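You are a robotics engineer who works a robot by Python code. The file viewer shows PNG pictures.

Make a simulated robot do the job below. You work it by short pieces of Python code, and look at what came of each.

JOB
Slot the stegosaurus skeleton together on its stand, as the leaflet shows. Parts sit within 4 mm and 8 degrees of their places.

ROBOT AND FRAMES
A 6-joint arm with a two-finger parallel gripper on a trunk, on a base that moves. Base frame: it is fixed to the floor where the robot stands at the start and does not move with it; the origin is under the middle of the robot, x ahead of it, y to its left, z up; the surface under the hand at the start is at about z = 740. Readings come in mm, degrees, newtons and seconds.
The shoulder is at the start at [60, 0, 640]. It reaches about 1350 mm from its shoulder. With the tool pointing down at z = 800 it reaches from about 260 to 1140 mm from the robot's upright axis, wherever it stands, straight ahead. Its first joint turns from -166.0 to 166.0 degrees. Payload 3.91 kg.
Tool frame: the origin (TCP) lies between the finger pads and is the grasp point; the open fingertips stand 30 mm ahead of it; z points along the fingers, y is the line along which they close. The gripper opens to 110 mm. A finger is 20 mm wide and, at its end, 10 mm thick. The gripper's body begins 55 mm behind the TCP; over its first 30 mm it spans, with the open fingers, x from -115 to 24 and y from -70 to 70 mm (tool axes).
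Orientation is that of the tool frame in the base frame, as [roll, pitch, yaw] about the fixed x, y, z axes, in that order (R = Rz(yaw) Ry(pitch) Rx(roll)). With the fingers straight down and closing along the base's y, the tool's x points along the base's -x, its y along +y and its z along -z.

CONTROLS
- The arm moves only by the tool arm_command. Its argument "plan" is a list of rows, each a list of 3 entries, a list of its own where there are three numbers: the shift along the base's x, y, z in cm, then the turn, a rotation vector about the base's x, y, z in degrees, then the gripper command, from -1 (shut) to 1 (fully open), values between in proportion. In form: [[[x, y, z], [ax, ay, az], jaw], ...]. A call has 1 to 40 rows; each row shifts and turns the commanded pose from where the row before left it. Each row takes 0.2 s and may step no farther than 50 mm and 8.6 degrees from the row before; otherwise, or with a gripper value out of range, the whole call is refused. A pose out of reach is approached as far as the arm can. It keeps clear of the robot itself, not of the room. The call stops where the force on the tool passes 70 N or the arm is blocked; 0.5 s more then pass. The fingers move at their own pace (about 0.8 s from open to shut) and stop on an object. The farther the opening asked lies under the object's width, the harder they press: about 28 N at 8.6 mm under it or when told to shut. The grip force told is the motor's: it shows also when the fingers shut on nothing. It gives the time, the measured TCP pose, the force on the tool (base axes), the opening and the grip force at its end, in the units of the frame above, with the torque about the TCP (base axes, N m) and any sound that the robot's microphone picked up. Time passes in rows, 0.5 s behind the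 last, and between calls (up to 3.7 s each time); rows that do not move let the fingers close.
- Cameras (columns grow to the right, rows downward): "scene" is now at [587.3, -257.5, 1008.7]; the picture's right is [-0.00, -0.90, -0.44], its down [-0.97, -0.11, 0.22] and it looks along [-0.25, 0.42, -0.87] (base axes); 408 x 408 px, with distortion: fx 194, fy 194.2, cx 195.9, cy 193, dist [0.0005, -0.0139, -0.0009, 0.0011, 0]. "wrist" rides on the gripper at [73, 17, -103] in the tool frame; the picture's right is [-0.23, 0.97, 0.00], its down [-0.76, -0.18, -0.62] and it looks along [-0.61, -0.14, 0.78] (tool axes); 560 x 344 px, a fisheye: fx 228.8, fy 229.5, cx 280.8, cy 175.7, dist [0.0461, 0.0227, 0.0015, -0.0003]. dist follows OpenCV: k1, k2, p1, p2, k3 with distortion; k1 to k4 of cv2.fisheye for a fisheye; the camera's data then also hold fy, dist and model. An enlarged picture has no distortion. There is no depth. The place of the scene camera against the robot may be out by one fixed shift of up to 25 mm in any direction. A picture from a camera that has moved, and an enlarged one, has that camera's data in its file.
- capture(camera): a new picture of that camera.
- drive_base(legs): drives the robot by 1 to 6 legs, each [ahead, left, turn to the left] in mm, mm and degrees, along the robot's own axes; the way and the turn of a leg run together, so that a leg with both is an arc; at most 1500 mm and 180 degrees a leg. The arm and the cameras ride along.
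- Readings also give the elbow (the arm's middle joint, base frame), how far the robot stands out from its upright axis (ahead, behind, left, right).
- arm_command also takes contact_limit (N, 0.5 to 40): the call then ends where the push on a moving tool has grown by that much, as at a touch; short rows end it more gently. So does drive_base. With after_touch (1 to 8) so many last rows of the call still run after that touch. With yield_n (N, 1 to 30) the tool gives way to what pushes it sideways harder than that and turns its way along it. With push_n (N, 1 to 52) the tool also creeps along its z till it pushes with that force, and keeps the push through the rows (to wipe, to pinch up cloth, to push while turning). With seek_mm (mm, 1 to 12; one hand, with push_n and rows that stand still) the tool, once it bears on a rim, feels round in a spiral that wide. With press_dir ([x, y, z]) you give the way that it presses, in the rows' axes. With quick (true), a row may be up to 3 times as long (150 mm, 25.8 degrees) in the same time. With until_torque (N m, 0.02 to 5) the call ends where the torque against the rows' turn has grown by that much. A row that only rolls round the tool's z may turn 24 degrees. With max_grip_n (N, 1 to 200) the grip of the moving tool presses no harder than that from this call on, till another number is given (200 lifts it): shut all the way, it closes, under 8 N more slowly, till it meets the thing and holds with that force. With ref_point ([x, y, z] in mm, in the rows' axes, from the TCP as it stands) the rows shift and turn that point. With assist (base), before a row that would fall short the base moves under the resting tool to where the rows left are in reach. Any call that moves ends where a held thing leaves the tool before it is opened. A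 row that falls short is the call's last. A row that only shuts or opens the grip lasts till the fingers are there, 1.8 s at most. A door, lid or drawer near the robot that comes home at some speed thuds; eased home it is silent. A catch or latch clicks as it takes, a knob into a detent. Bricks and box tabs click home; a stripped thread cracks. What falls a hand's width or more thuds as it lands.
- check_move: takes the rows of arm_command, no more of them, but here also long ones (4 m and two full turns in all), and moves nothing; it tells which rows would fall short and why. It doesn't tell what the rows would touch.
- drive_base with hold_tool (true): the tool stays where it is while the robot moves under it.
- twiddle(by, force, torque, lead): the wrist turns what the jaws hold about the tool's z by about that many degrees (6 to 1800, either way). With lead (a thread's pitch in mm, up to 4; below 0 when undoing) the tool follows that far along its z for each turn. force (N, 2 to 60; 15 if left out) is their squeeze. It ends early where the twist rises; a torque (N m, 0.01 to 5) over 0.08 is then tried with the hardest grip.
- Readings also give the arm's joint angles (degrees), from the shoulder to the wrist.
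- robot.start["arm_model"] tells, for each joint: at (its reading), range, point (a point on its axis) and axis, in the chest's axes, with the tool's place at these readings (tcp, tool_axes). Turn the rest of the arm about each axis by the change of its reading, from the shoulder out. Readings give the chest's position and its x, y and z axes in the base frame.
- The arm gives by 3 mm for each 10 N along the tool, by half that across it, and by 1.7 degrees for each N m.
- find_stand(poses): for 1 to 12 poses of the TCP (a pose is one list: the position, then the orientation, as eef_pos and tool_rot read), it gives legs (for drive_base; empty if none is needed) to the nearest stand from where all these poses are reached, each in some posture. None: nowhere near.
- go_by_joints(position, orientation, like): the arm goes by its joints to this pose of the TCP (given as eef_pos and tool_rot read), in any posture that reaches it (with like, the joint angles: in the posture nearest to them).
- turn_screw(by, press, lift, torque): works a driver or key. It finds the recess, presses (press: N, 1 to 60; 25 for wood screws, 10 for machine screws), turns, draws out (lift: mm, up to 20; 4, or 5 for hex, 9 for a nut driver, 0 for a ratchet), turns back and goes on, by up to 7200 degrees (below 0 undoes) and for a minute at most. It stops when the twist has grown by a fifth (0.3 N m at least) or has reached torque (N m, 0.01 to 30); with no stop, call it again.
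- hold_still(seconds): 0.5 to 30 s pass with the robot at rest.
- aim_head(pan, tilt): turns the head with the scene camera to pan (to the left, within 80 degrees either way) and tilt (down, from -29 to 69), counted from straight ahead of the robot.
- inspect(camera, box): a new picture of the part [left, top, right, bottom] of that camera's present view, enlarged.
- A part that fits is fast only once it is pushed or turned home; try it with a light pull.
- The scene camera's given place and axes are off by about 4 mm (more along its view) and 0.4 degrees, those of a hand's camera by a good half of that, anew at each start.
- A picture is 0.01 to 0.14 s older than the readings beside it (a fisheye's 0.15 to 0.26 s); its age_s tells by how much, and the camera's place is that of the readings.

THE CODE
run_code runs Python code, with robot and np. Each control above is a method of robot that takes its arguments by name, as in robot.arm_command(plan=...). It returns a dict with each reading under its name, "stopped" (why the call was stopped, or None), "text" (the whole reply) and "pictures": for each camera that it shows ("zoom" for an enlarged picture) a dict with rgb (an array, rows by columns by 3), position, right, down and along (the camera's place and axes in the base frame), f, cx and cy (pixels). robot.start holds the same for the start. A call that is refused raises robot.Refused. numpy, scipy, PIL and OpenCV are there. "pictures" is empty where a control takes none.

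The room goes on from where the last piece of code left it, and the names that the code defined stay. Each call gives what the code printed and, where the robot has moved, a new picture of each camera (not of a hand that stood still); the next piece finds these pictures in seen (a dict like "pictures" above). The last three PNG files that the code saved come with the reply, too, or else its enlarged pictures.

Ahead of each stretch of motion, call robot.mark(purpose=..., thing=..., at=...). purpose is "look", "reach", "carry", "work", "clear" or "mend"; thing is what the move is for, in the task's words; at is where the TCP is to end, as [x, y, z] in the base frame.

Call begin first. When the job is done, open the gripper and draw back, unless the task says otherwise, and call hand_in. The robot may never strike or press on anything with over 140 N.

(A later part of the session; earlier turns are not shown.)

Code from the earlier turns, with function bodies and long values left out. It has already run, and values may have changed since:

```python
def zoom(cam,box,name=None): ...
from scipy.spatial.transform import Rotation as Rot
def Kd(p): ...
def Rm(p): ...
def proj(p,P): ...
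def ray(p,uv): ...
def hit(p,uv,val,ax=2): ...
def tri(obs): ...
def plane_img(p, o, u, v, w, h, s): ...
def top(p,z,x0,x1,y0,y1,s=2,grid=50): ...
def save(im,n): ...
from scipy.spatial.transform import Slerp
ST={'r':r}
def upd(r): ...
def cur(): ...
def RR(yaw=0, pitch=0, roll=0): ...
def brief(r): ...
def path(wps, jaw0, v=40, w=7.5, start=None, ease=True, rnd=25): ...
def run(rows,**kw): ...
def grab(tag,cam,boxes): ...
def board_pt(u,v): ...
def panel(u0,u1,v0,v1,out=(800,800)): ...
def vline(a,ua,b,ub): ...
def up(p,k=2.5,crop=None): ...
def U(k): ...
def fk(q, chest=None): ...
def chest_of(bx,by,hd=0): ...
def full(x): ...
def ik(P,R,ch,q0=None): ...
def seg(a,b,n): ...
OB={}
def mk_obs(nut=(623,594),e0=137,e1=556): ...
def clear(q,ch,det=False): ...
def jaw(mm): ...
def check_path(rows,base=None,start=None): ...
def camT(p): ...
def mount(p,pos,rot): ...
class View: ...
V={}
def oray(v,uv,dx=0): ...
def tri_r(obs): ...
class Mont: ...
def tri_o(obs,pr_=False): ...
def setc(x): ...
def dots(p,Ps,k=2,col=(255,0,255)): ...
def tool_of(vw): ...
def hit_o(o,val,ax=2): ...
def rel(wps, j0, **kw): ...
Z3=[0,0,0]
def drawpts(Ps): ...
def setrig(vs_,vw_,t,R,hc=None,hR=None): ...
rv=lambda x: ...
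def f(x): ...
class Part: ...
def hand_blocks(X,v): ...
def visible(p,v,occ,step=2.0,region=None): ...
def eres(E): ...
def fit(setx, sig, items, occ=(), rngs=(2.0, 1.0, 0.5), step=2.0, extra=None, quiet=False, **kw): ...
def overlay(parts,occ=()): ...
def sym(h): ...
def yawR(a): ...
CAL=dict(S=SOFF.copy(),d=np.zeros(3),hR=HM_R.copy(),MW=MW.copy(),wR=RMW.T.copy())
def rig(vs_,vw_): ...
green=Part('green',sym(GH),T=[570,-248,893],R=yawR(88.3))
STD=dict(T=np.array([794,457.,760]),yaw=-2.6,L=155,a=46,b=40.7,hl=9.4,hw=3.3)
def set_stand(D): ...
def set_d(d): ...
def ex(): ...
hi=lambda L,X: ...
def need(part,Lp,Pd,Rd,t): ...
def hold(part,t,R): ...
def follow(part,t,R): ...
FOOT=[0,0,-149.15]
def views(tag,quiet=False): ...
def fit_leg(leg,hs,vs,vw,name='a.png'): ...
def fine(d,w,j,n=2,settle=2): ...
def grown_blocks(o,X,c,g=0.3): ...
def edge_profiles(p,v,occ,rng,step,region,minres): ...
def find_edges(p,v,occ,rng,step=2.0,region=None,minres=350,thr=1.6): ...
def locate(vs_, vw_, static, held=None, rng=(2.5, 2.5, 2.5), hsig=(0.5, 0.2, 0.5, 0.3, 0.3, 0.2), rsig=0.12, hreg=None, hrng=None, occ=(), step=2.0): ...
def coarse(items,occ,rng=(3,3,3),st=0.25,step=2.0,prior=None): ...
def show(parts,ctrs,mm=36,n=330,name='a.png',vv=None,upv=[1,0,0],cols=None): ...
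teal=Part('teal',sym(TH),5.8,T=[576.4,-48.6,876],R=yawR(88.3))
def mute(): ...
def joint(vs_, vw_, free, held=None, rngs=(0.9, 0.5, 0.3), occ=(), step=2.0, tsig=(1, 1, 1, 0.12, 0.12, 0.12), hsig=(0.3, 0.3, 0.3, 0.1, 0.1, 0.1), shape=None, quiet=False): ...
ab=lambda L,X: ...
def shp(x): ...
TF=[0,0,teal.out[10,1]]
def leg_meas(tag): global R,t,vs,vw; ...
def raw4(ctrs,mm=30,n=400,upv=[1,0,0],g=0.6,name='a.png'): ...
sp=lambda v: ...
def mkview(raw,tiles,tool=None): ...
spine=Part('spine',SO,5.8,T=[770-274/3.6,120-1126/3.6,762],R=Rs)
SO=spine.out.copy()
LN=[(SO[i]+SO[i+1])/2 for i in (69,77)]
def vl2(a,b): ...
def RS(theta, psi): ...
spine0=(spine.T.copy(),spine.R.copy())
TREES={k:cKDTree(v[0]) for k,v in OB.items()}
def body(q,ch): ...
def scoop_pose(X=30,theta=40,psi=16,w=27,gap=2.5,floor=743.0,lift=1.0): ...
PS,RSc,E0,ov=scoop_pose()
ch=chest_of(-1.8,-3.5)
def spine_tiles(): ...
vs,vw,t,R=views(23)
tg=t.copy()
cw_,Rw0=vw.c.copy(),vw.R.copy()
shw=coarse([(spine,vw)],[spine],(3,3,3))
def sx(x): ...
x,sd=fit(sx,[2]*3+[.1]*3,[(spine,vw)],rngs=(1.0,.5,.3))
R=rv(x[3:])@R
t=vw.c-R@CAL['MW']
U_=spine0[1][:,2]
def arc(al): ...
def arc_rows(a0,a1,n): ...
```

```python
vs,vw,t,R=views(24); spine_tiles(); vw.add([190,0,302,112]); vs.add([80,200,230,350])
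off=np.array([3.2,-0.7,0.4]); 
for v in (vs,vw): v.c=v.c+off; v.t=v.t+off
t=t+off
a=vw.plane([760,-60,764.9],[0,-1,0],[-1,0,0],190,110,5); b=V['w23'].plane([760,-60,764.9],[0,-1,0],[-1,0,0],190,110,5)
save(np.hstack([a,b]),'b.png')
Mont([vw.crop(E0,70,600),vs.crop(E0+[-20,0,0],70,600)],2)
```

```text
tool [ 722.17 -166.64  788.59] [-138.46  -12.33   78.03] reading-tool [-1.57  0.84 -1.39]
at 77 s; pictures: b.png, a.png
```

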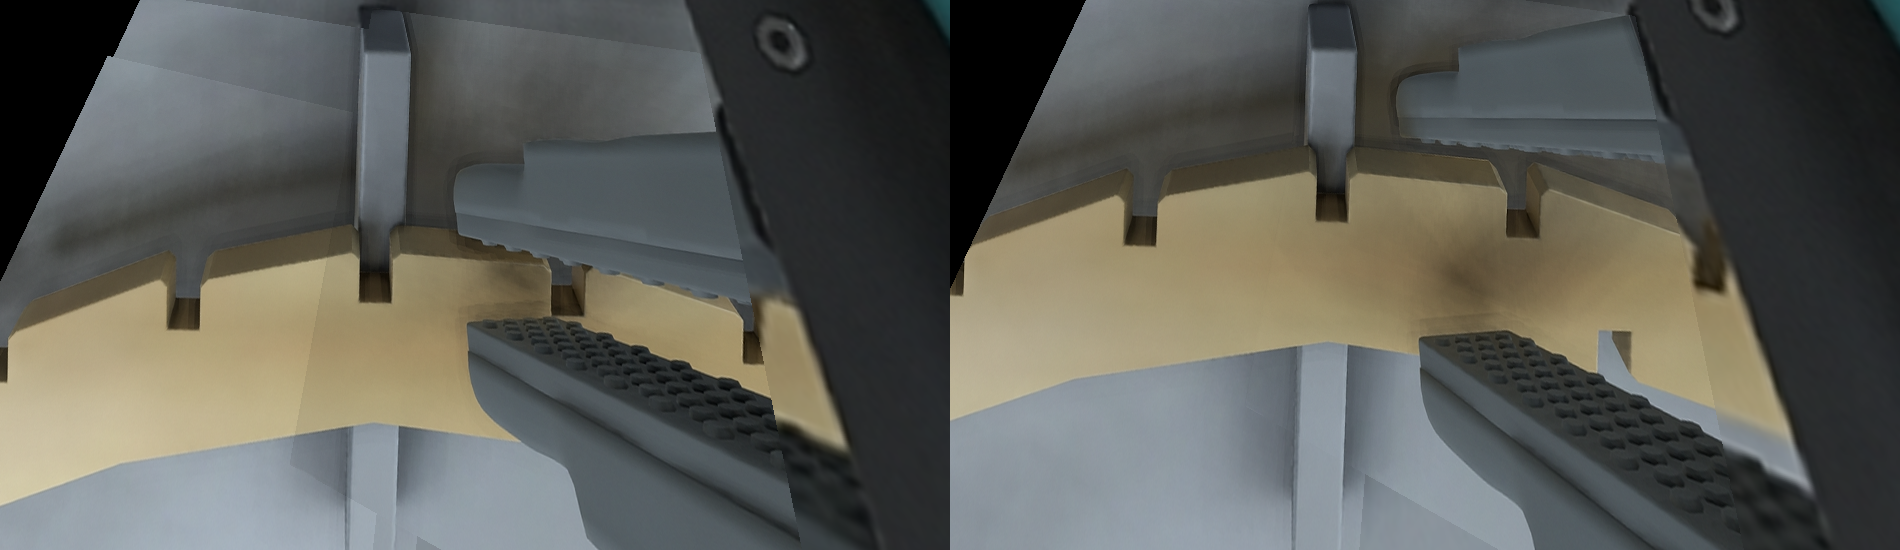

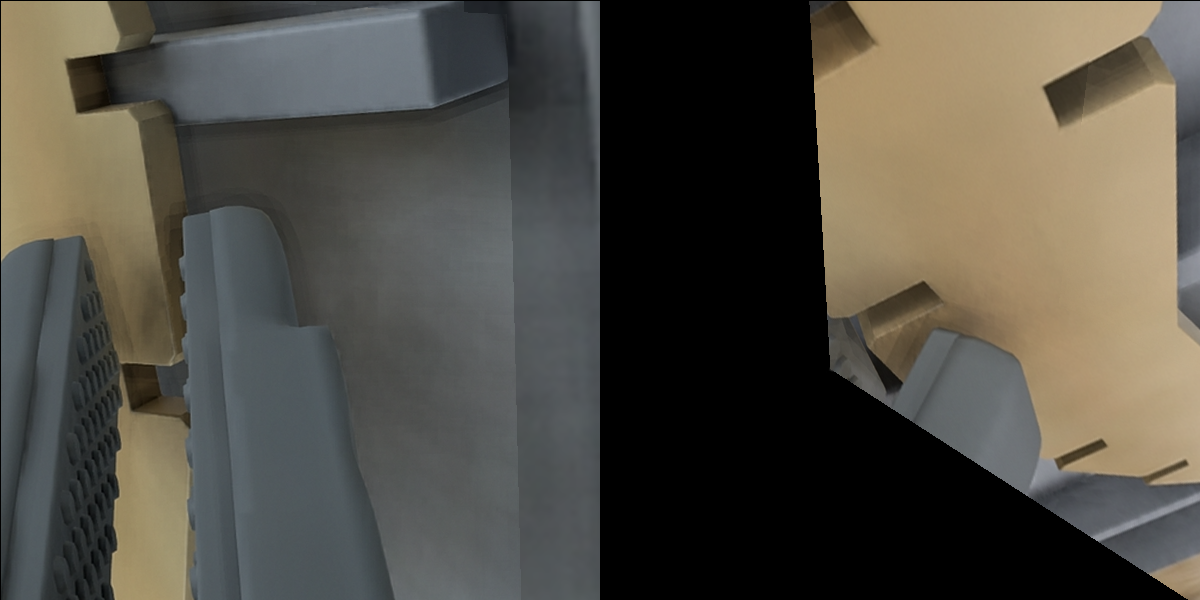

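```python
spine.T=spine0[0]-U_*16+[0,1.5,0]; spine.R=spine0[1].copy()
sh=coarse([(spine,vw)],[spine],(3,3,.1)); print(sh); spine.T+=sh[0]; T0,Rg=spine.T.copy(),spine.R.copy()
def sx(x): spine.T=T0+x[:3]; spine.R=rv(x[3:])@Rg
x,sd=fit(sx,[2,2,.5,.1,.3,1.5],[(spine,vw)],rngs=(1.5,.8,.4)); print(x,spine.T-spine0[0])
pl=lambda v:v.plane([700,60,759],[0,-1,0],[-1,0,0],420,150,4)
save(np.vstack([pl(V['w12']),pl(V['s21'])]),'a.png')
```

```text
(array([-0.75, -0.75, -0.1 ]), np.float64(2.45), 233)
fit [('spine', 'w', 242, 0.05)]
[ 2.16 -0.33  0.63 -0.11 -0.27  1.03] [-14.58   0.91   0.53]
at 77 s; pictures: a.png
```

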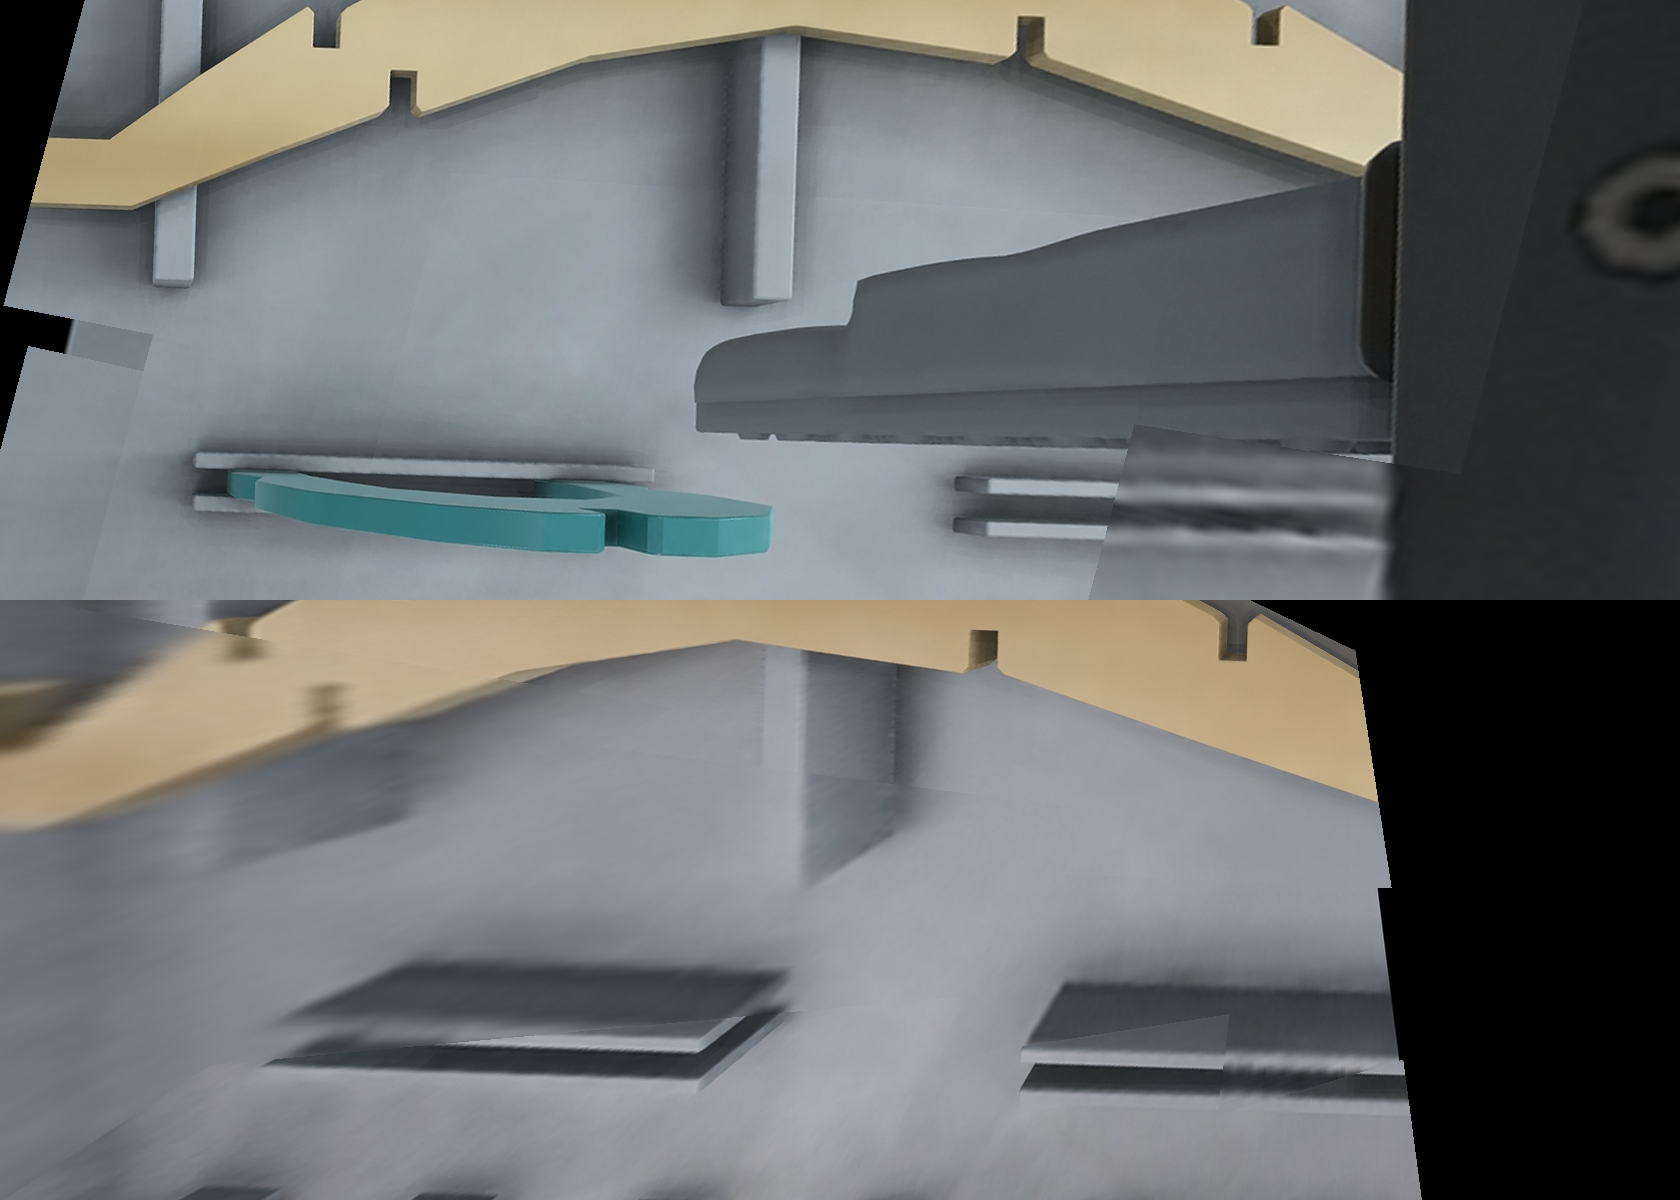

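```python
def scoop_pose(X,theta,psi,w,gap,low_z):
    R=RS(theta,psi); Rm_=R.as_matrix()
    E=spine.w([X,-2.9,np.interp(X,SO[[32,31],0],SO[[32,31],1])])
    low=min((Rm_@[x_,w/2+10,30])[2] for x_ in (-10,10))
    k=(low_z-low-E[2]+(Rm_@[0,w/2-gap,0])[2])/-Rm_[2,2]
    return E-Rm_@[0,w/2-gap,k],R,E,30-k
P1,R1,E1,ov=scoop_pose(35,45,10,32,1.0,746.5); Rm1=R1.as_matrix(); print(P1,ov,t)
P2=P1-U_*41
for P in (P1,P2):
    q,e=ik(P,R1,ch,ST['r']['joint angles']); print(q,e,clear(q,ch),'body corner',[P+Rm1@[x_,72,-55] for x_ in (-24,24)],'head',P+Rm1@[-80,-2,-38])
robot.mark(purpose='mend',thing='spine',at=P2.tolist())
dw=Rot.from_matrix(Rm1@R.T).as_rotvec(degrees=True)
rows=[[Z3,Z3,jaw(32)]]+fine(P1-t,dw,jaw(32),n=3,settle=0)+fine(P2-P1,Z3,jaw(32),n=10,settle=1)
r=run(rows,contact_limit=4,max_grip_n=6)
```

```text
[ 714.62 -161.39  787.  ] 6.026361761368726 [ 725.37 -167.34  788.99]
[ 14.2   27.8    0.    90.06   1.2  108.13  81.6 ] 1.6995167525079244e-13 (5, 'wcam', 'wall') body corner [array([ 799.82, -197.21,  771.45]), array([ 807.16, -150.14,  777.34])] head [ 727.21 -247.2   805.06]
[ 14.84  24.25   0.    95.72   0.7  106.02  80.98] 9.599539630288164e-13 (18, 'wcam', 'wall') body corner [array([ 758.84, -195.95,  771.45]), array([ 766.18, -148.88,  777.34])] head [ 686.23 -245.94  805.06]
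{'stopped': None, 'clock': 80.3, 'eef_pos': [669.1, -157.6, 785.2], 'tool_rot': [-134.7, -7.0, 81.3], 'wrist_force': [-0.6, -0.1, 0.3], 'moment': [-0.04, 0.01, 0.01], 'width': 31.6, 'grip_force': 0.1, 'joint angles': [14.7, 23.1, 0.0, 97.0, 0.6, 105.3, 81.0]}
  >> ["joints allow a turn about the tool's z of: [70.0, -230.0]"]
at 80 s; pictures: scene, wrist
```

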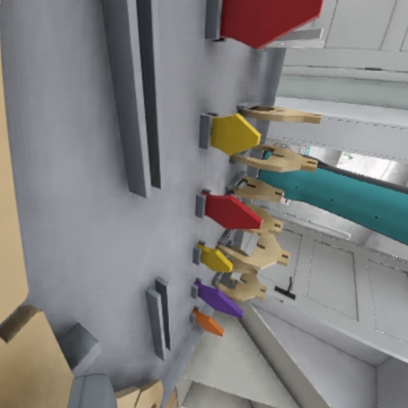

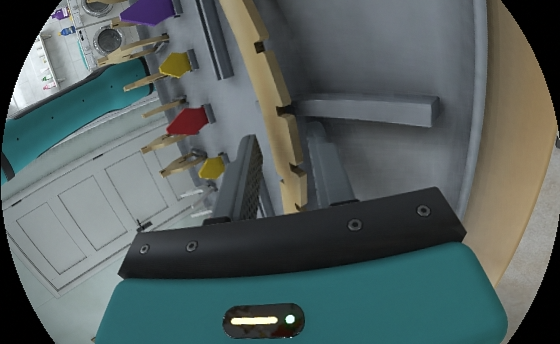

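```python
vs,vw,t,R=views(25); spine_tiles(); vw.add([190,0,302,112]); vs.add([50,300,190,408])
for b in ([185,0,335,120],[175,90,275,190],[175,170,275,270],[175,250,265,340]): vs.add(b)
for v in (vs,vw): v.c=v.c+off; v.t=v.t+off
t=t+off
best=[]
for al in (0,6,12,16,20,24):
  for yw in (-2,0,2):
    spine.R=rv([0,0,yw])@Rot.from_rotvec(-np.radians(al)*spine0[1][:,0]).as_matrix()@spine0[1]
    Eh=t+R@[0,15,24-al*0.55]; spine.T=Eh-spine.R@[35,-2.9,27.4]
    sh=coarse([(spine,vw)],[spine],(5,3,5),st=0.5,step=4); best.append((sh[1],al,yw,spine.T+sh[0],spine.R.copy()))
best.sort(key=lambda b:-b[0]); print([b[:3] for b in best[:5]])
spine.T,spine.R=best[0][3:]; T0,Rg=spine.T.copy(),spine.R.copy(); pv=np.array([45,0,15.])
def sx(x): spine.R=Rg@rv(x[3:]); spine.T=T0+Rg@pv+x[:3]-spine.R@pv
x,sd=fit(sx,[3,3,3,4,3,3],[(spine,vw)],rngs=(2.5,1.5,.8,.4))
x,sd=fit(lambda y:sx(x0+y),[1,1,1,2,1,1],[(spine,vw),(spine,vs)],rngs=(1.5,.8,.4)) if (x0:=x.copy()) is not None else 0
def spine_state():
    L=np.vstack([np.c_[SO[:,0],np.full(len(SO),-2.9),SO[:,1]]]); Wd=spine.w(L)
    print('tilt',np.degrees(np.arcsin(spine.R[2,2])),'axis',spine.R[:,0],'neck',Wd[81],'tail',Wd[65],'belly',Wd[73],'edge in tool',[R.T@(Wd[i]-t) for i in (32,31)])
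spine_state()
Mont([vw.crop(spine.w([60,0,10]),150,700),vs.crop(spine.w([40,0,0]),100,700)],2).save(overlay([spine]))
```

```text
tool [ 670.72 -158.58  786.17] [-134.69   -6.93   81.34] reading-tool [-1.62  0.98 -0.97]
[(np.float64(1.93), 16, 2), (np.float64(1.36), 12, 2), (np.float64(1.02), 6, 2), (np.float64(0.99), 6, 0), (np.float64(0.99), 20, 2)]
fit [('spine', 'w', 281, 0.03)]
fit [('spine', 'w', 246, 0.06), ('spine', 's', 154, 0.09)]
tilt 15.047305493330446 axis [0.02 1.   0.02] neck [597.88  30.09 751.7 ] tail [ 597.04 -356.2   745.72] belly [ 642.11 -132.22  761.19] edge in tool [array([-9.12, 11.57, 12.13]), array([19.57, 11.92, 15.17])]
at 80 s; pictures: a.png
```

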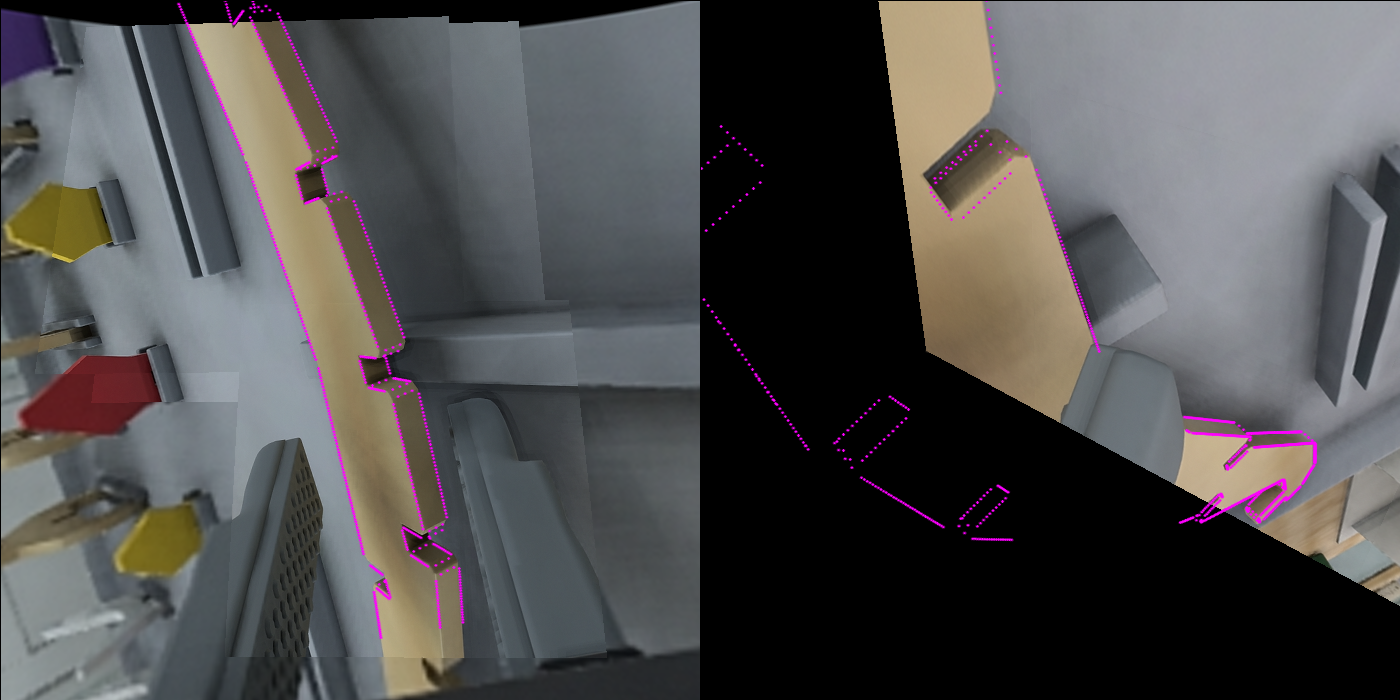

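```python
robot.mark(purpose='work',thing='spine',at=(t-U_*27+[0,0,32]).tolist())
r=run(fine(-U_*5,Z3,jaw(30),n=2,settle=0)+[[Z3,Z3,-1]],max_grip_n=12)
```

```text
{'stopped': None, 'clock': 82.6, 'eef_pos': [665.4, -157.4, 786.1], 'tool_rot': [-134.4, -7.0, 81.1], 'wrist_force': [0.4, -0.1, 3.8], 'moment': [-0.09, 0.29, -0.02], 'width': 13.3, 'grip_force': 10.8, 'joint angles': [14.8, 22.8, 0.0, 97.3, 0.6, 105.6, 81.1]}
  >> ["joints allow a turn about the tool's z of: [70.0, -230.0]"]
at 83 s; pictures: scene, wrist
```

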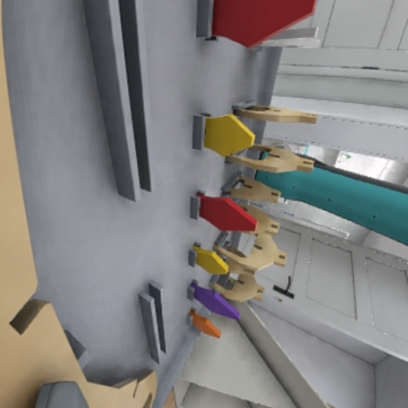

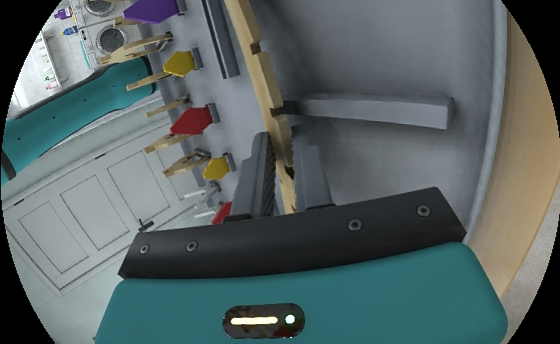

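```python
al=np.radians(np.linspace(24,45,8)); pts_=[U_*(-73*(np.cos(al[0])-np.cos(a))+(2.65-4)*i/7)+np.array([0,0,73*(np.sin(a)-np.sin(al[0]))-2.65*i/7]) for i,a in enumerate(al)]
rows=[[list(map(float,(pts_[i+1]-pts_[i])/10)),Z3,-1] for i in range(7)]+fine([0,0,8],Z3,-1,n=2,settle=1)
r=run(rows)
```

```text
{'stopped': None, 'clock': 84.9, 'eef_pos': [647.6, -157.7, 813.1], 'tool_rot': [-135.0, -7.0, 81.2], 'wrist_force': [0.6, -0.4, -0.3], 'moment': [0.01, 0.01, 0.0], 'width': 5.7, 'grip_force': 11.4, 'joint angles': [15.2, 20.1, 0.0, 98.3, 0.4, 106.8, 80.7]}
  >> ["joints allow a turn about the tool's z of: [70.0, -230.0]"]
at 85 s; pictures: scene, wrist
```

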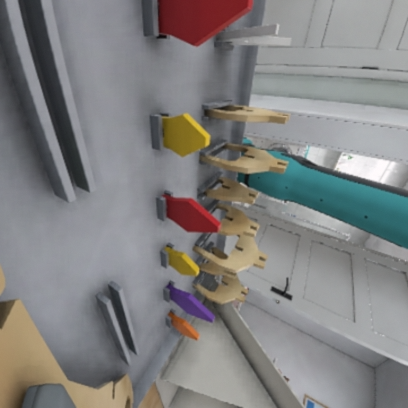

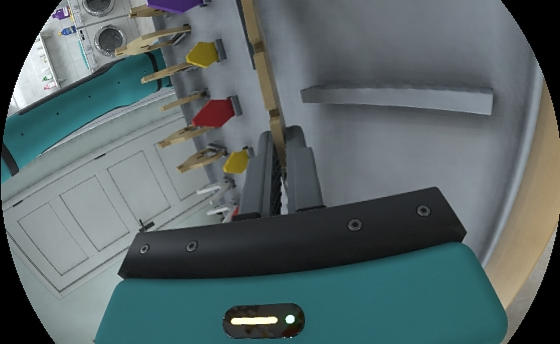

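```python
vs,vw,t,R=views(26)
for b in ([195,0,315,120],[225,60,325,160]): vw.add(b)
for b in ([0,260,148,408],[140,0,290,150],[140,130,260,250],[140,240,250,350]): vs.add(b)
best=[]
for ps in (6,8,10,12,14):
    # spine in the tool frame: X along tool x, Z against tool z
    B=rv([0,ps,0])@np.diag([1,-1,-1.]); B=B if (B@[0,0,-1])[0]<0 else rv([0,-ps,0])@np.diag([1,-1,-1.])
    spine.R=R@B; spine.T=t+R@[0,0,12]-spine.R@[35,0,27.4]
    sh=coarse([(spine,vw),(spine,vs)],[spine],(5,5,5),st=0.5,step=4); best.append((sh[1],ps,spine.T+sh[0],spine.R.copy()))
best.sort(key=lambda b:-b[0]); print([b[:2] for b in best])
spine.T,spine.R=best[0][2:]; T0,Rg=spine.T.copy(),spine.R.copy()
def sx(x): spine.R=Rg@rv(x[3:]); spine.T=T0+Rg@(pv+x[:3])-spine.R@pv
x,sd=fit(sx,[2,1,2,.5,2,.5],[(spine,vw),(spine,vs)],rngs=(2.5,1.5,.8,.4)); hold(spine,t,R); print(x)
print('tcp in spine',spine.l(t),'tool z in spine',spine.R.T@R[:,2],'tool y',spine.R.T@R[:,1])
Mont([vw.crop(spine.w([80,0,10]),150,600),vs.crop(spine.w([40,0,0]),100,600)],2).save(overlay([spine]))
```

```text
tool [ 649.2  -158.82  813.89] [-134.84   -6.93   81.25] reading-tool [-1.6   1.12 -0.79]
[(np.float64(2.92), 10), (np.float64(2.16), 8), (np.float64(1.95), 6), (np.float64(1.73), 12), (np.float64(1.12), 14)]
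fit [('spine', 'w', 147, 0.06), ('spine', 's', 162, 0.04)]
[ 0.19  0.01  0.16 -0.1  -0.37  0.04]
tcp in spine [30.91 -0.09 39.89] tool z in spine [ 0.17  0.   -0.99] tool y [-0. -1. -0.]
at 85 s; pictures: a.png
```

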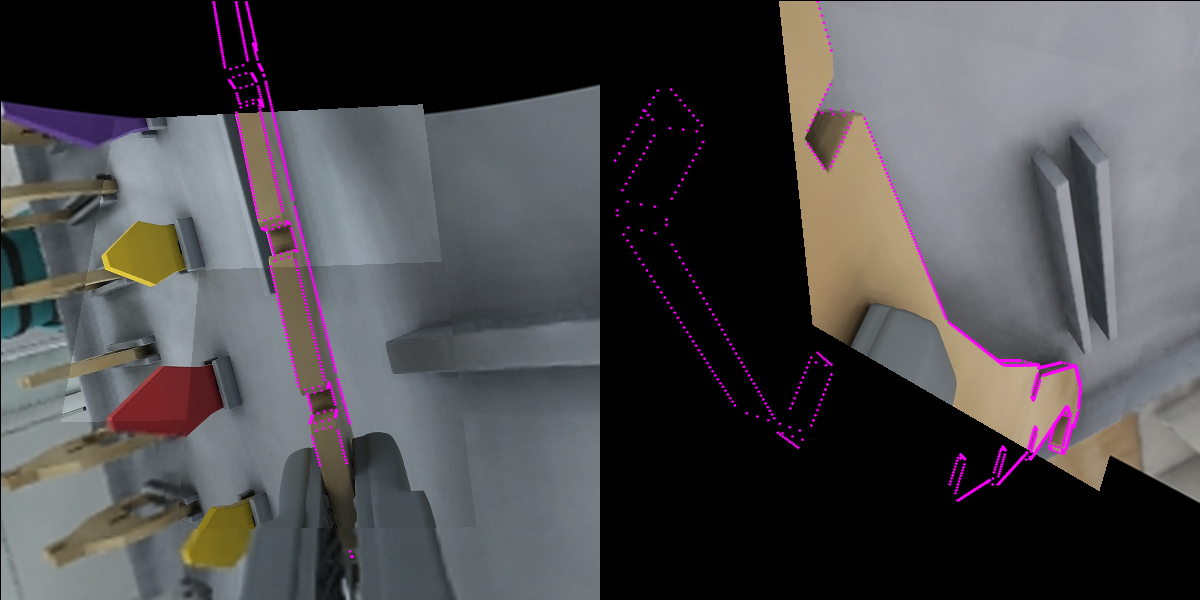

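```python
def tool_for(part,T,Rp):
    Rt=Rp@part.inh[1].T; return np.array(T,float)-Rt@part.inh[0],Rot.from_matrix(Rt)
SP_R=yawR(90+STD['yaw']); SP_T=np.array([796.9,460.5,886.0])
PT_,RT_=tool_for(spine,SP_T,SP_R); print(PT_,RT_.as_euler('xyz',degrees=True))
p,R_=cur(); Rmid=Slerp([0,1],Rot.concatenate([R_,RT_]))
robot.mark(purpose='carry',thing='spine',at=PT_.tolist())
rows=path([(p+[4,0,45],Rmid(0.08),-1),([660,-130,960],Rmid(0.7),-1),([672,150,1035],RT_,-1),([750,340,1035],RT_,-1),(PT_+[0,-5,95],RT_,-1),(PT_+[0,0,42],RT_,-1)],-1,v=34,rnd=60)
def part_clear(part,rows):
    p,R=cur(); m=(1e9,)
    L=np.c_[part.out[:,0],0*part.out[:,0],part.out[:,1]]
    for s_,w_,_ in rows:
        p=p+np.array(s_)*10; R=Rot.from_rotvec(w_,degrees=True)*R; Rm_=R.as_matrix(); Wd=(L@part.inh[1].T+part.inh[0])@Rm_.T+p
        for k in TREES: m=min(m,(round(TREES[k].query(Wd)[0].min()-OB[k][1]),k,np.round(p).tolist()))
    return m
pc=part_clear(spine,rows); print(pc)
if check_path(rows)>20 and pc[0]>20: r=run(rows+[[Z3,Z3,-1]]*3,max_grip_n=200)
```

```text
[798.44 491.37 925.89] [-179.9    -9.63   87.25]
(74, 'wall', [750.0, 343.0, 1034.0])
28 rows; min clearance ((39, 'wcam', 'wall'), 0, [649.0, -158.0, 824.0]) max ik err 0 end q [-32.  28.   0.  64.   8.  83. 124.]
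{'stopped': None, 'clock': 91.9, 'eef_pos': [798.4, 493.9, 969.2], 'tool_rot': [-179.7, -9.5, 87.3], 'wrist_force': [-0.7, -0.4, -0.9], 'moment': [-0.02, -0.02, 0.02], 'width': 5.5, 'grip_force': 28.6, 'joint angles': [-31.9, 27.6, 0.0, 63.9, 8.0, 83.2, 124.1]}
  >> ['mean force: [0.05, -0.09, -0.54]', "joints allow a turn about the tool's z of: [40.0, -290.0]"]
at 92 s; pictures: scene, wrist
```

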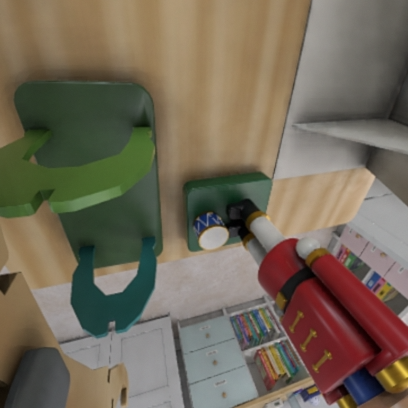

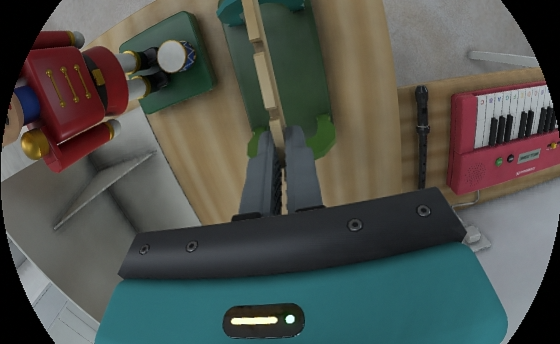

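```python
def spine_meas(tag,first=False):
    global vs,vw,t,R
    vs,vw,t,R=views(tag); follow(spine,t,R)
    for b in ([0,110,170,280],[60,225,170,345],[0,250,150,408]): vs.add(b)
    for b in ([205,0,317,112],[230,85,350,205]): vw.add(b)
    t,R=locate(vs,vw,[(green,ab),(teal,ab)],spine,rng=(3,3,3),hsig=(.5,.2,.5,.3,.5,.2))
    t,R=joint(vs,vw,[(spine,None,pv,(.3,.15,.3,.2,.2,.15)),(green,ab,FOOT,(.2,.15,.2,.6,.2,.15)),(teal,ab,TF,(.2,.15,.2,.6,.2,.15))],held=spine,rngs=(1.0,.5,.3))
    gs,ts=green.w([0,0,green.out[0,1]]),teal.w([0,0,teal.out[0,1]])
    n0,n1=spine.w([LN[0][0],0,LN[0][1]]),spine.w([LN[1][0],0,LN[1][1]])
    print('green slot',gs,'notch off',gs-n0,'| teal slot',ts,'notch off',ts-n1,'| roll',np.degrees(spine.R[2,1]))
    return gs,ts,n0,n1
gs,ts,n0,n1=spine_meas(27)
Mont([vs.crop(gs+[0,0,20],70,420,upv=[0,0,1]),vs.crop(ts+[0,0,20],70,420,upv=[0,0,1]),vw.crop(gs+[0,0,10],70,420),vw.crop(ts+[0,0,10],70,420)],4).save(overlay([spine,green,teal]))
```

```text
tool [799.2  492.35 970.26] [-179.53   -9.43   87.17] reading-tool [-0.8   1.55 -1.06]
fit [('spine', 's', 208, 0.06), ('spine', 'w', 151, 0.05)]
held moved in hand [-0.07  0.06 -0.4  -0.35 -0.03  0.01] now [-37.21   0.07  33.76]
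coarse [2.  3.  2.5] 1.15 866
fit [('green', 's', 177, 0.1), ('green', 'w', 91, 0.09), ('teal', 's', 313, 0.09), ('teal', 'w', 94, 0.1)]
tool corr [2.61 3.76 1.69] [ 0.09  0.08 -0.02] sd [0.05 0.03 0.03]
fit [('spine', 's', 210, 0.05), ('spine', 'w', 151, 0.02), ('green', 's', 275, 0.06), ('green', 'w', 140, 0.08), ('teal', 's', 324, 0.08), ('teal', 'w', 96, 0.04)]
tool [ 0.13 -0.08 -0.29  0.16  0.01  0.02] head [-0.1  -0.12 -0.39  0.05  0.06  0.12] [('spine', array([ 0.11, -0.01, -0.27, -0.03, -0.09,  0.06])), ('green', array([ 0.12,  0.05,  0.18, -0.12,  0.06, -0.15])), ('teal', array([-0.11, -0.05, -0.16,  0.27,  0.02,  0.29]))] []
green slot [796.36 460.09 886.16] notch off [ -3.8   -4.66 -45.63] | teal slot [803.79 612.81 868.19] notch off [ -3.58  -4.54 -45.9 ] | roll 0.10811442636358197
at 92 s; pictures: a.png
```

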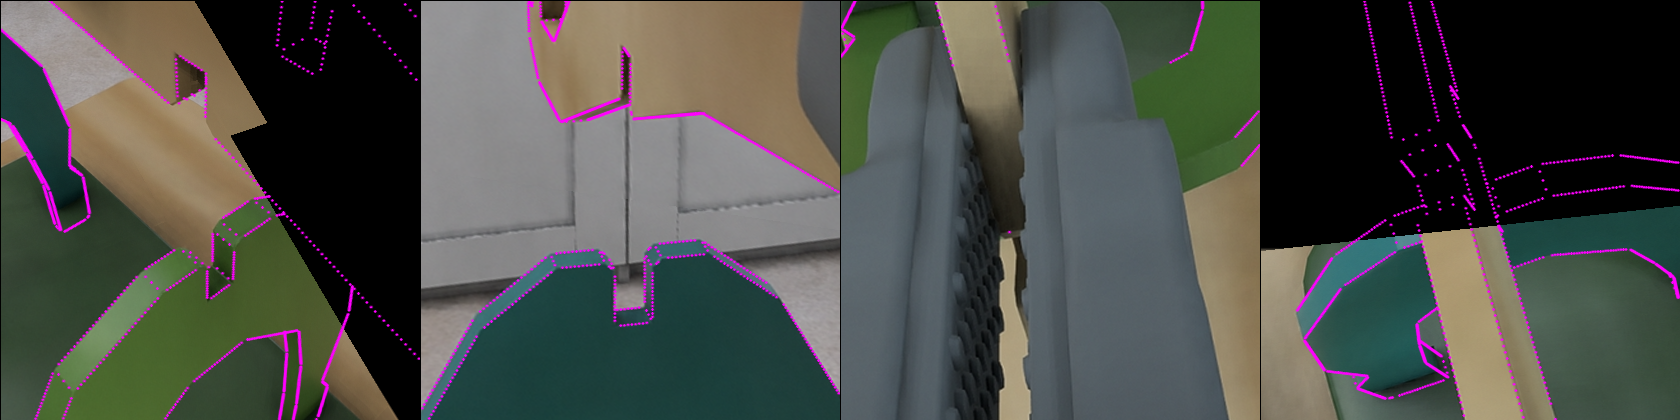

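```python
def spine_need(h):
    a=ts-gs; b=n1-n0; w=np.cross(b,a)/np.linalg.norm(a)/np.linalg.norm(b); w=np.degrees(w)
    w=w+spine.R[:,0]*-np.degrees(spine.R[2,1]); dR=rv(w)
    return dR@(t-(n0+n1)/2)+(gs+ts)/2+[0,0,h]-t,w
d,w=spine_need(26); print(d,w); tp=t.copy()
r=run(rel([(d,-1,w)],-1,v=8)+[[Z3,Z3,-1]]*2)
```

```text
[ -3.85  -4.52 -19.69] [-0.1  -0.11 -0.08]
{'stopped': None, 'clock': 93.5, 'eef_pos': [795.4, 487.1, 949.7], 'tool_rot': [-179.7, -9.5, 87.3], 'wrist_force': [0.0, 0.6, -0.8], 'moment': [0.0, 0.0, -0.02], 'width': 5.5, 'grip_force': 27.8, 'joint angles': [-31.7, 26.9, 0.0, 67.1, 8.1, 80.7, 123.5]}
  >> ['mean force: [0.03, 0.44, -0.53]', "joints allow a turn about the tool's z of: [40.0, -290.0]"]
at 94 s; pictures: scene, wrist
```

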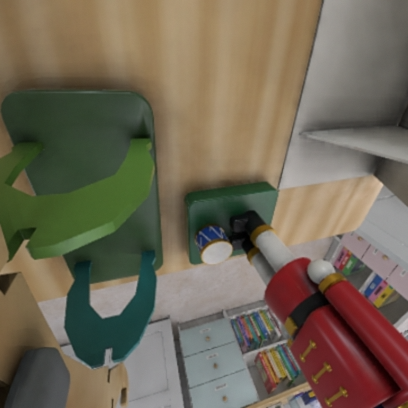

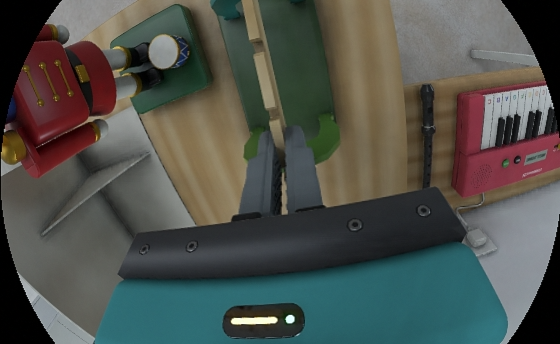

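```python
CORR={'v':np.zeros(3)}
def locate(vs_,vw_,static,held=None,rng=(2.5,2.5,2.5),hsig=(.5,.2,.5,.3,.3,.2),rsig=0.12,hreg=None,hrng=None,occ=(),step=2.0,init=None,st_=0.25):
    t0,R0_=rig(vs_,vw_); cs,cw,Rs,Rw=vs_.c.copy(),vw_.c.copy(),vs_.R.copy(),vw_.R.copy()
    st=[s_ if isinstance(s_,tuple) else (s_,None) for s_ in static]; oc=[s_[0] for s_ in st]+list(occ)+([held] if held else [])
    i0=np.array(CORR['v'] if init is None else init,float)
    def place(dt,dw):
        Q=rv(dw); t=t0+i0+dt; R=Q@R0_
        vs_.c=t+Q@(cs-t0); vw_.c=t+Q@(cw-t0); vs_.R=Rs@Q.T; vw_.R=Rw@Q.T; vs_.t=vw_.t=t; vs_.Rt=vw_.Rt=R
        if held: follow(held,t,R)
    place(np.zeros(3),np.zeros(3))
    if held:
        held.held=True; its=[(held,v,hreg) for v in (vs_,vw_)]
        if hrng:
            sh,q,N=coarse(its,[held],hrng,step=step,prior=np.array(hrng)*2+.1); print('held coarse',sh,q,N); held.inh=(held.inh[0]+R0_.T@sh,held.inh[1])
        a,B=held.inh
        def sx(x): held.inh=(a+x[:3],rv(x[3:])@B); follow(held,t0+i0,R0_)
        x,sd=fit(sx,hsig,its,occ=[held],rngs=(1.0,.5,.3),step=step,quiet=True); print('held moved in hand',x,'now',held.inh[0])
    if st:
        its=[(p_,v,rg) for p_,rg in st for v in (vs_,vw_)]
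        sh,q,N=coarse(its,oc,rng,st=st_,step=step*1.5,prior=np.array(rng)*2)
        x,sd=fit(lambda x:place(x[:3]-sh,x[3:]),[1,1,1]+[rsig]*3,its,occ=oc,rngs=(.7,.4,.3),step=step,quiet=True); CORR['v']=i0+x[:3]-sh; print('coarse',-sh,q,N,'tool corr',CORR['v'],x[3:])
    return vs_.t,vs_.Rt
CORR['v']=np.array([2.7,3.7,1.4])
gs,ts,n0,n1=spine_meas(28); print('asked',d,'got',t-tp)
Mont([vs.crop(gs+[0,0,15],60,420,upv=[0,0,1]),vs.crop(ts+[0,0,15],60,420,upv=[0,0,1])],2).save(overlay([spine,green,teal]))
```

```text
tool [796.31 486.54 950.49] [-179.55   -9.44   87.17] reading-tool [-0.91  0.56 -0.79]
held moved in hand [-0.03 -0.07 -0.38  0.01 -0.1   0.07] now [-37.17   0.06  33.74]
coarse [-0. -0. -0.] 2.46 543 tool corr [2.82 3.65 0.84] [ 0.29 -0.04  0.09]
fit [('spine', 's', 210, 0.07), ('spine', 'w', 150, 0.05), ('green', 's', 282, 0.07), ('green', 'w', 165, 0.07), ('teal', 's', 321, 0.09), ('teal', 'w', 35, 0.05)]
tool [ 0.19 -0.46  0.06  0.06 -0.04 -0.11] head [-0.1   0.26 -0.09  0.04 -0.12 -0.08] [('spine', array([ 0.18,  0.01, -0.3 ,  0.06, -0.08,  0.05])), ('green', array([ 0.15, -0.05,  0.08, -0.08,  0.02,  0.03])), ('teal', array([-0.14,  0.04, -0.08,  0.29, -0.07,  0.35]))] []
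green slot [796.17 459.96 886.24] notch off [ -1.45   1.31 -25.21] | teal slot [804.1  613.35 868.11] notch off [ -0.88   2.08 -25.92] | roll -0.006137306418785946
asked [ -3.85  -4.52 -19.69] got [ -2.62  -6.29 -20.27]
at 94 s; pictures: a.png
```

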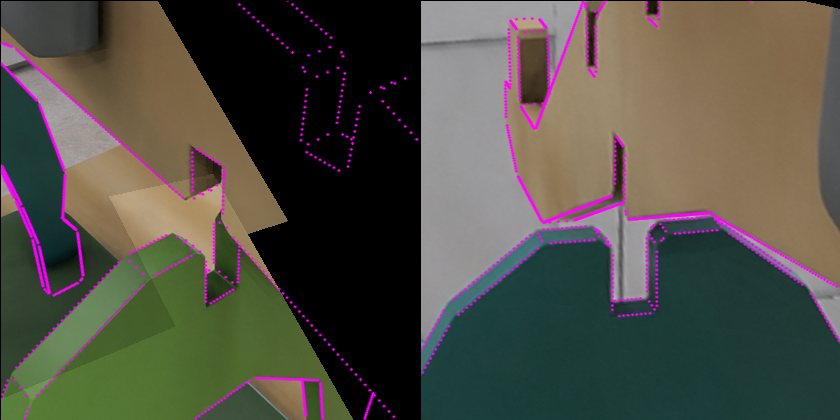

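```python
z0=ST['r']['eef_pos'][2]
r=run(fine([-1.2,1.5,-2],[0,0,-0.1],-1,n=2,settle=0)+fine([0,0,-30],Z3,-1,n=12,settle=0),contact_limit=7)
print('sank',z0-r['eef_pos'][2])
```

```text
{'stopped': "stopped in row 14: the force on the tool changed by as much as was asked; the commanded pose now lies on the row's line, as far along as the tool got", 'clock': 96.8, 'eef_pos': [792.6, 489.2, 923.4], 'tool_rot': [180.0, -9.5, 87.2], 'wrist_force': [0.2, -0.2, -1.0], 'moment': [0.01, -0.03, 0.01], 'width': 5.5, 'grip_force': 28.0, 'joint angles': [-31.9, 26.7, 0.0, 70.0, 7.9, 77.7, 123.4]}
  >> ["joints allow a turn about the tool's z of: [40.0, -290.0]", "stopped in row 14: the force on the tool changed by as much as was asked; the commanded pose now lies on the row's line, as far along as the tool got"]
sank 26.300000000000068
at 97 s; pictures: scene, wrist
```

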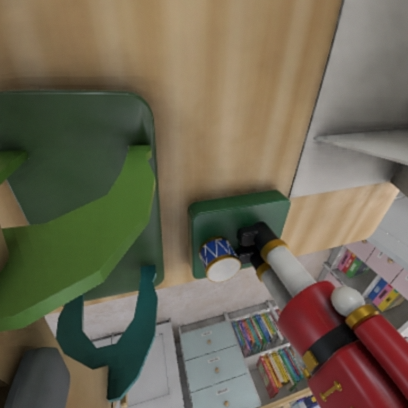

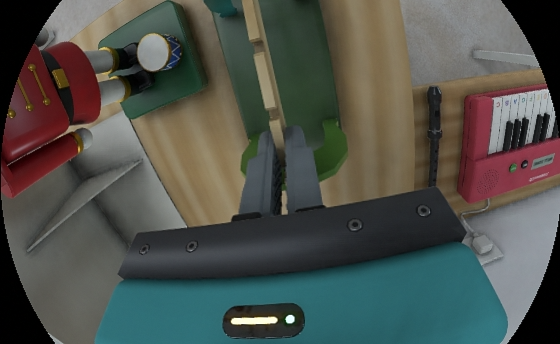

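```python
for k in (6,7,12,13,21,25,26): rig(V['s%d'%k],V['w%d'%k])
ex_=np.array([1,-0.03,0])/np.hypot(1,.03)
RY=[-206,-159,-112,-65,-18,29,76]
def rib_img(v,y,k=4):
    side=np.sign(v.c[1]-y); c=np.array([405.5+0.03*(y+206),y+2.9*side,0])
    return v.plane(c-55*ex_+[0,0,865],ex_,[0,0,-1],110,125,k)
save(np.vstack([np.hstack([rib_img(V[k],y) for k,y in [('s7',-206),('w13',-159),('w13',-112),('w13',-65)]]),np.hstack([rib_img(V[k],y) for k,y in [('s13',-65),('s13',-18),('s13',29),('s13',76)]])]),'a.png')
```

```text
at 97 s; pictures: a.png
```

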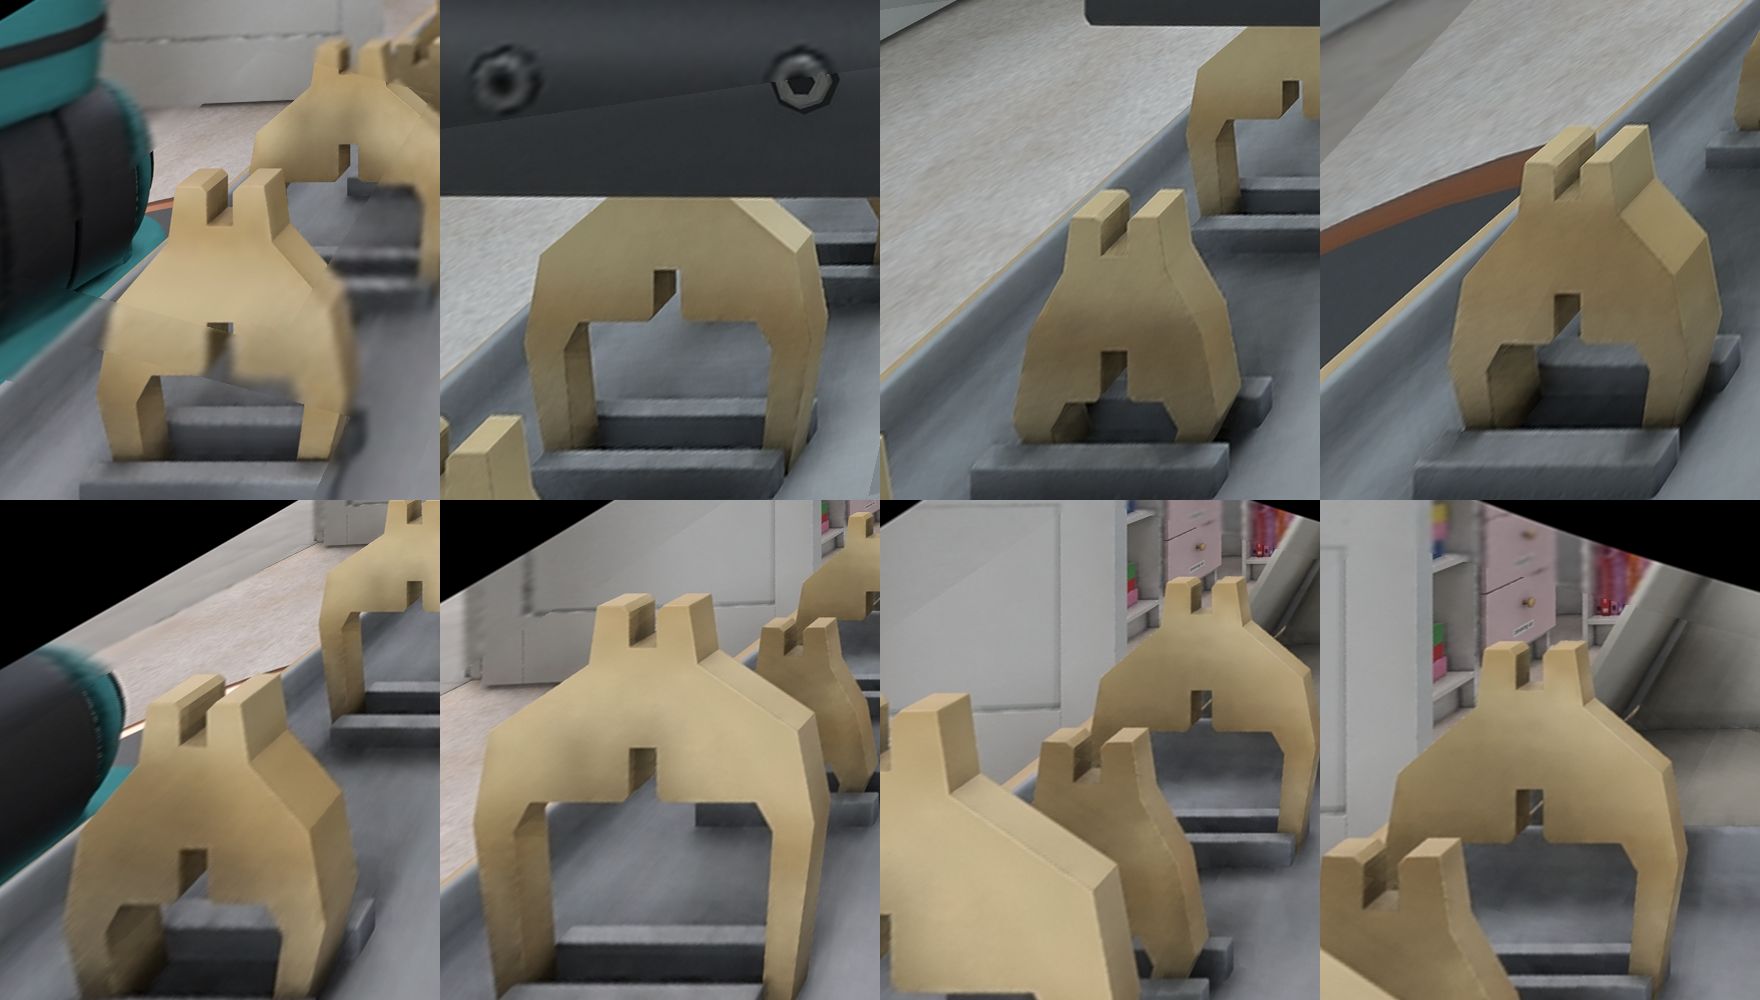

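```python
def ribH(W,H): return np.array([(3.25,-10.3),(3.25,-1.4),(4.7,0),(11,0),(13.4,-15),(W-3.5,-31),(W,-54.5),(W-6,-H),(W-11.5,-H),(W-9.8,-56.3),(W-13.6,-49),(4.7,-49),(3.25,-47.6),(3.25,-35.5)])
def ribout(h): return np.vstack([h,(h*[-1,1])[::-1]])
RH={'XL':ribH(42.3,100),'L':ribH(36.5,87.5),'M':ribH(30.5,75),'S':ribH(24.5,62.5)}
kinds=['M','L','S','M','XL','S','L']; RIB=[]
for i,(k,y) in enumerate(zip(kinds,[-206,-159,-112,-66,-21,25,72])):
    p_=Part('rib%d%s'%(i,k),ribout(RH[k]),5.8,T=[405.5+0.03*(y+206),y,743-RH[k][7,1]],R=yawR(-1.75)); p_.kind=k; RIB.append(p_)
hi2=lambda L,X:X[:,2]>757
for i,p_ in enumerate(RIB):
    ks=['s6','w6','s7','w7'] if i<2 else ['s12','w12','s13','w13']
    sh=coarse([(p_,V[k],hi2) for k in ks],RIB,(4,5,4),st=0.5,step=4); p_.T+=sh[0]; print(p_.name,sh,p_.T)
M=Mont([V['s13'].crop([410,0,800],190,800,upv=[0,0,1],h=600),V['s6'].crop([410,-150,800],190,800,upv=[0,0,1],h=600)],2); M.save(overlay(RIB))
```

```text
rib0M (array([0.5, 0. , 1. ]), np.float64(2.61), 290) [ 406. -206.  819.]
rib1L (array([ 0.5, -1. , -0.5]), np.float64(2.87), 393) [ 407.41 -160.    830.  ]
rib2S (array([ 0. , -2.5,  2. ]), np.float64(1.86), 254) [ 408.32 -114.5   807.5 ]
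rib3M (array([ 0.5, -2.5,  1. ]), np.float64(1.92), 385) [410.2 -68.5 819. ]
rib4XL (array([ 0.5, -1. , -2.5]), np.float64(1.41), 422) [411.55 -22.   840.5 ]
rib5S (array([0.5, 0. , 1. ]), np.float64(2.32), 159) [412.93  25.   806.5 ]
rib6L (array([ 0.5, -1. , -1. ]), np.float64(2.09), 365) [414.34  71.   829.5 ]
at 97 s; pictures: a.png
```

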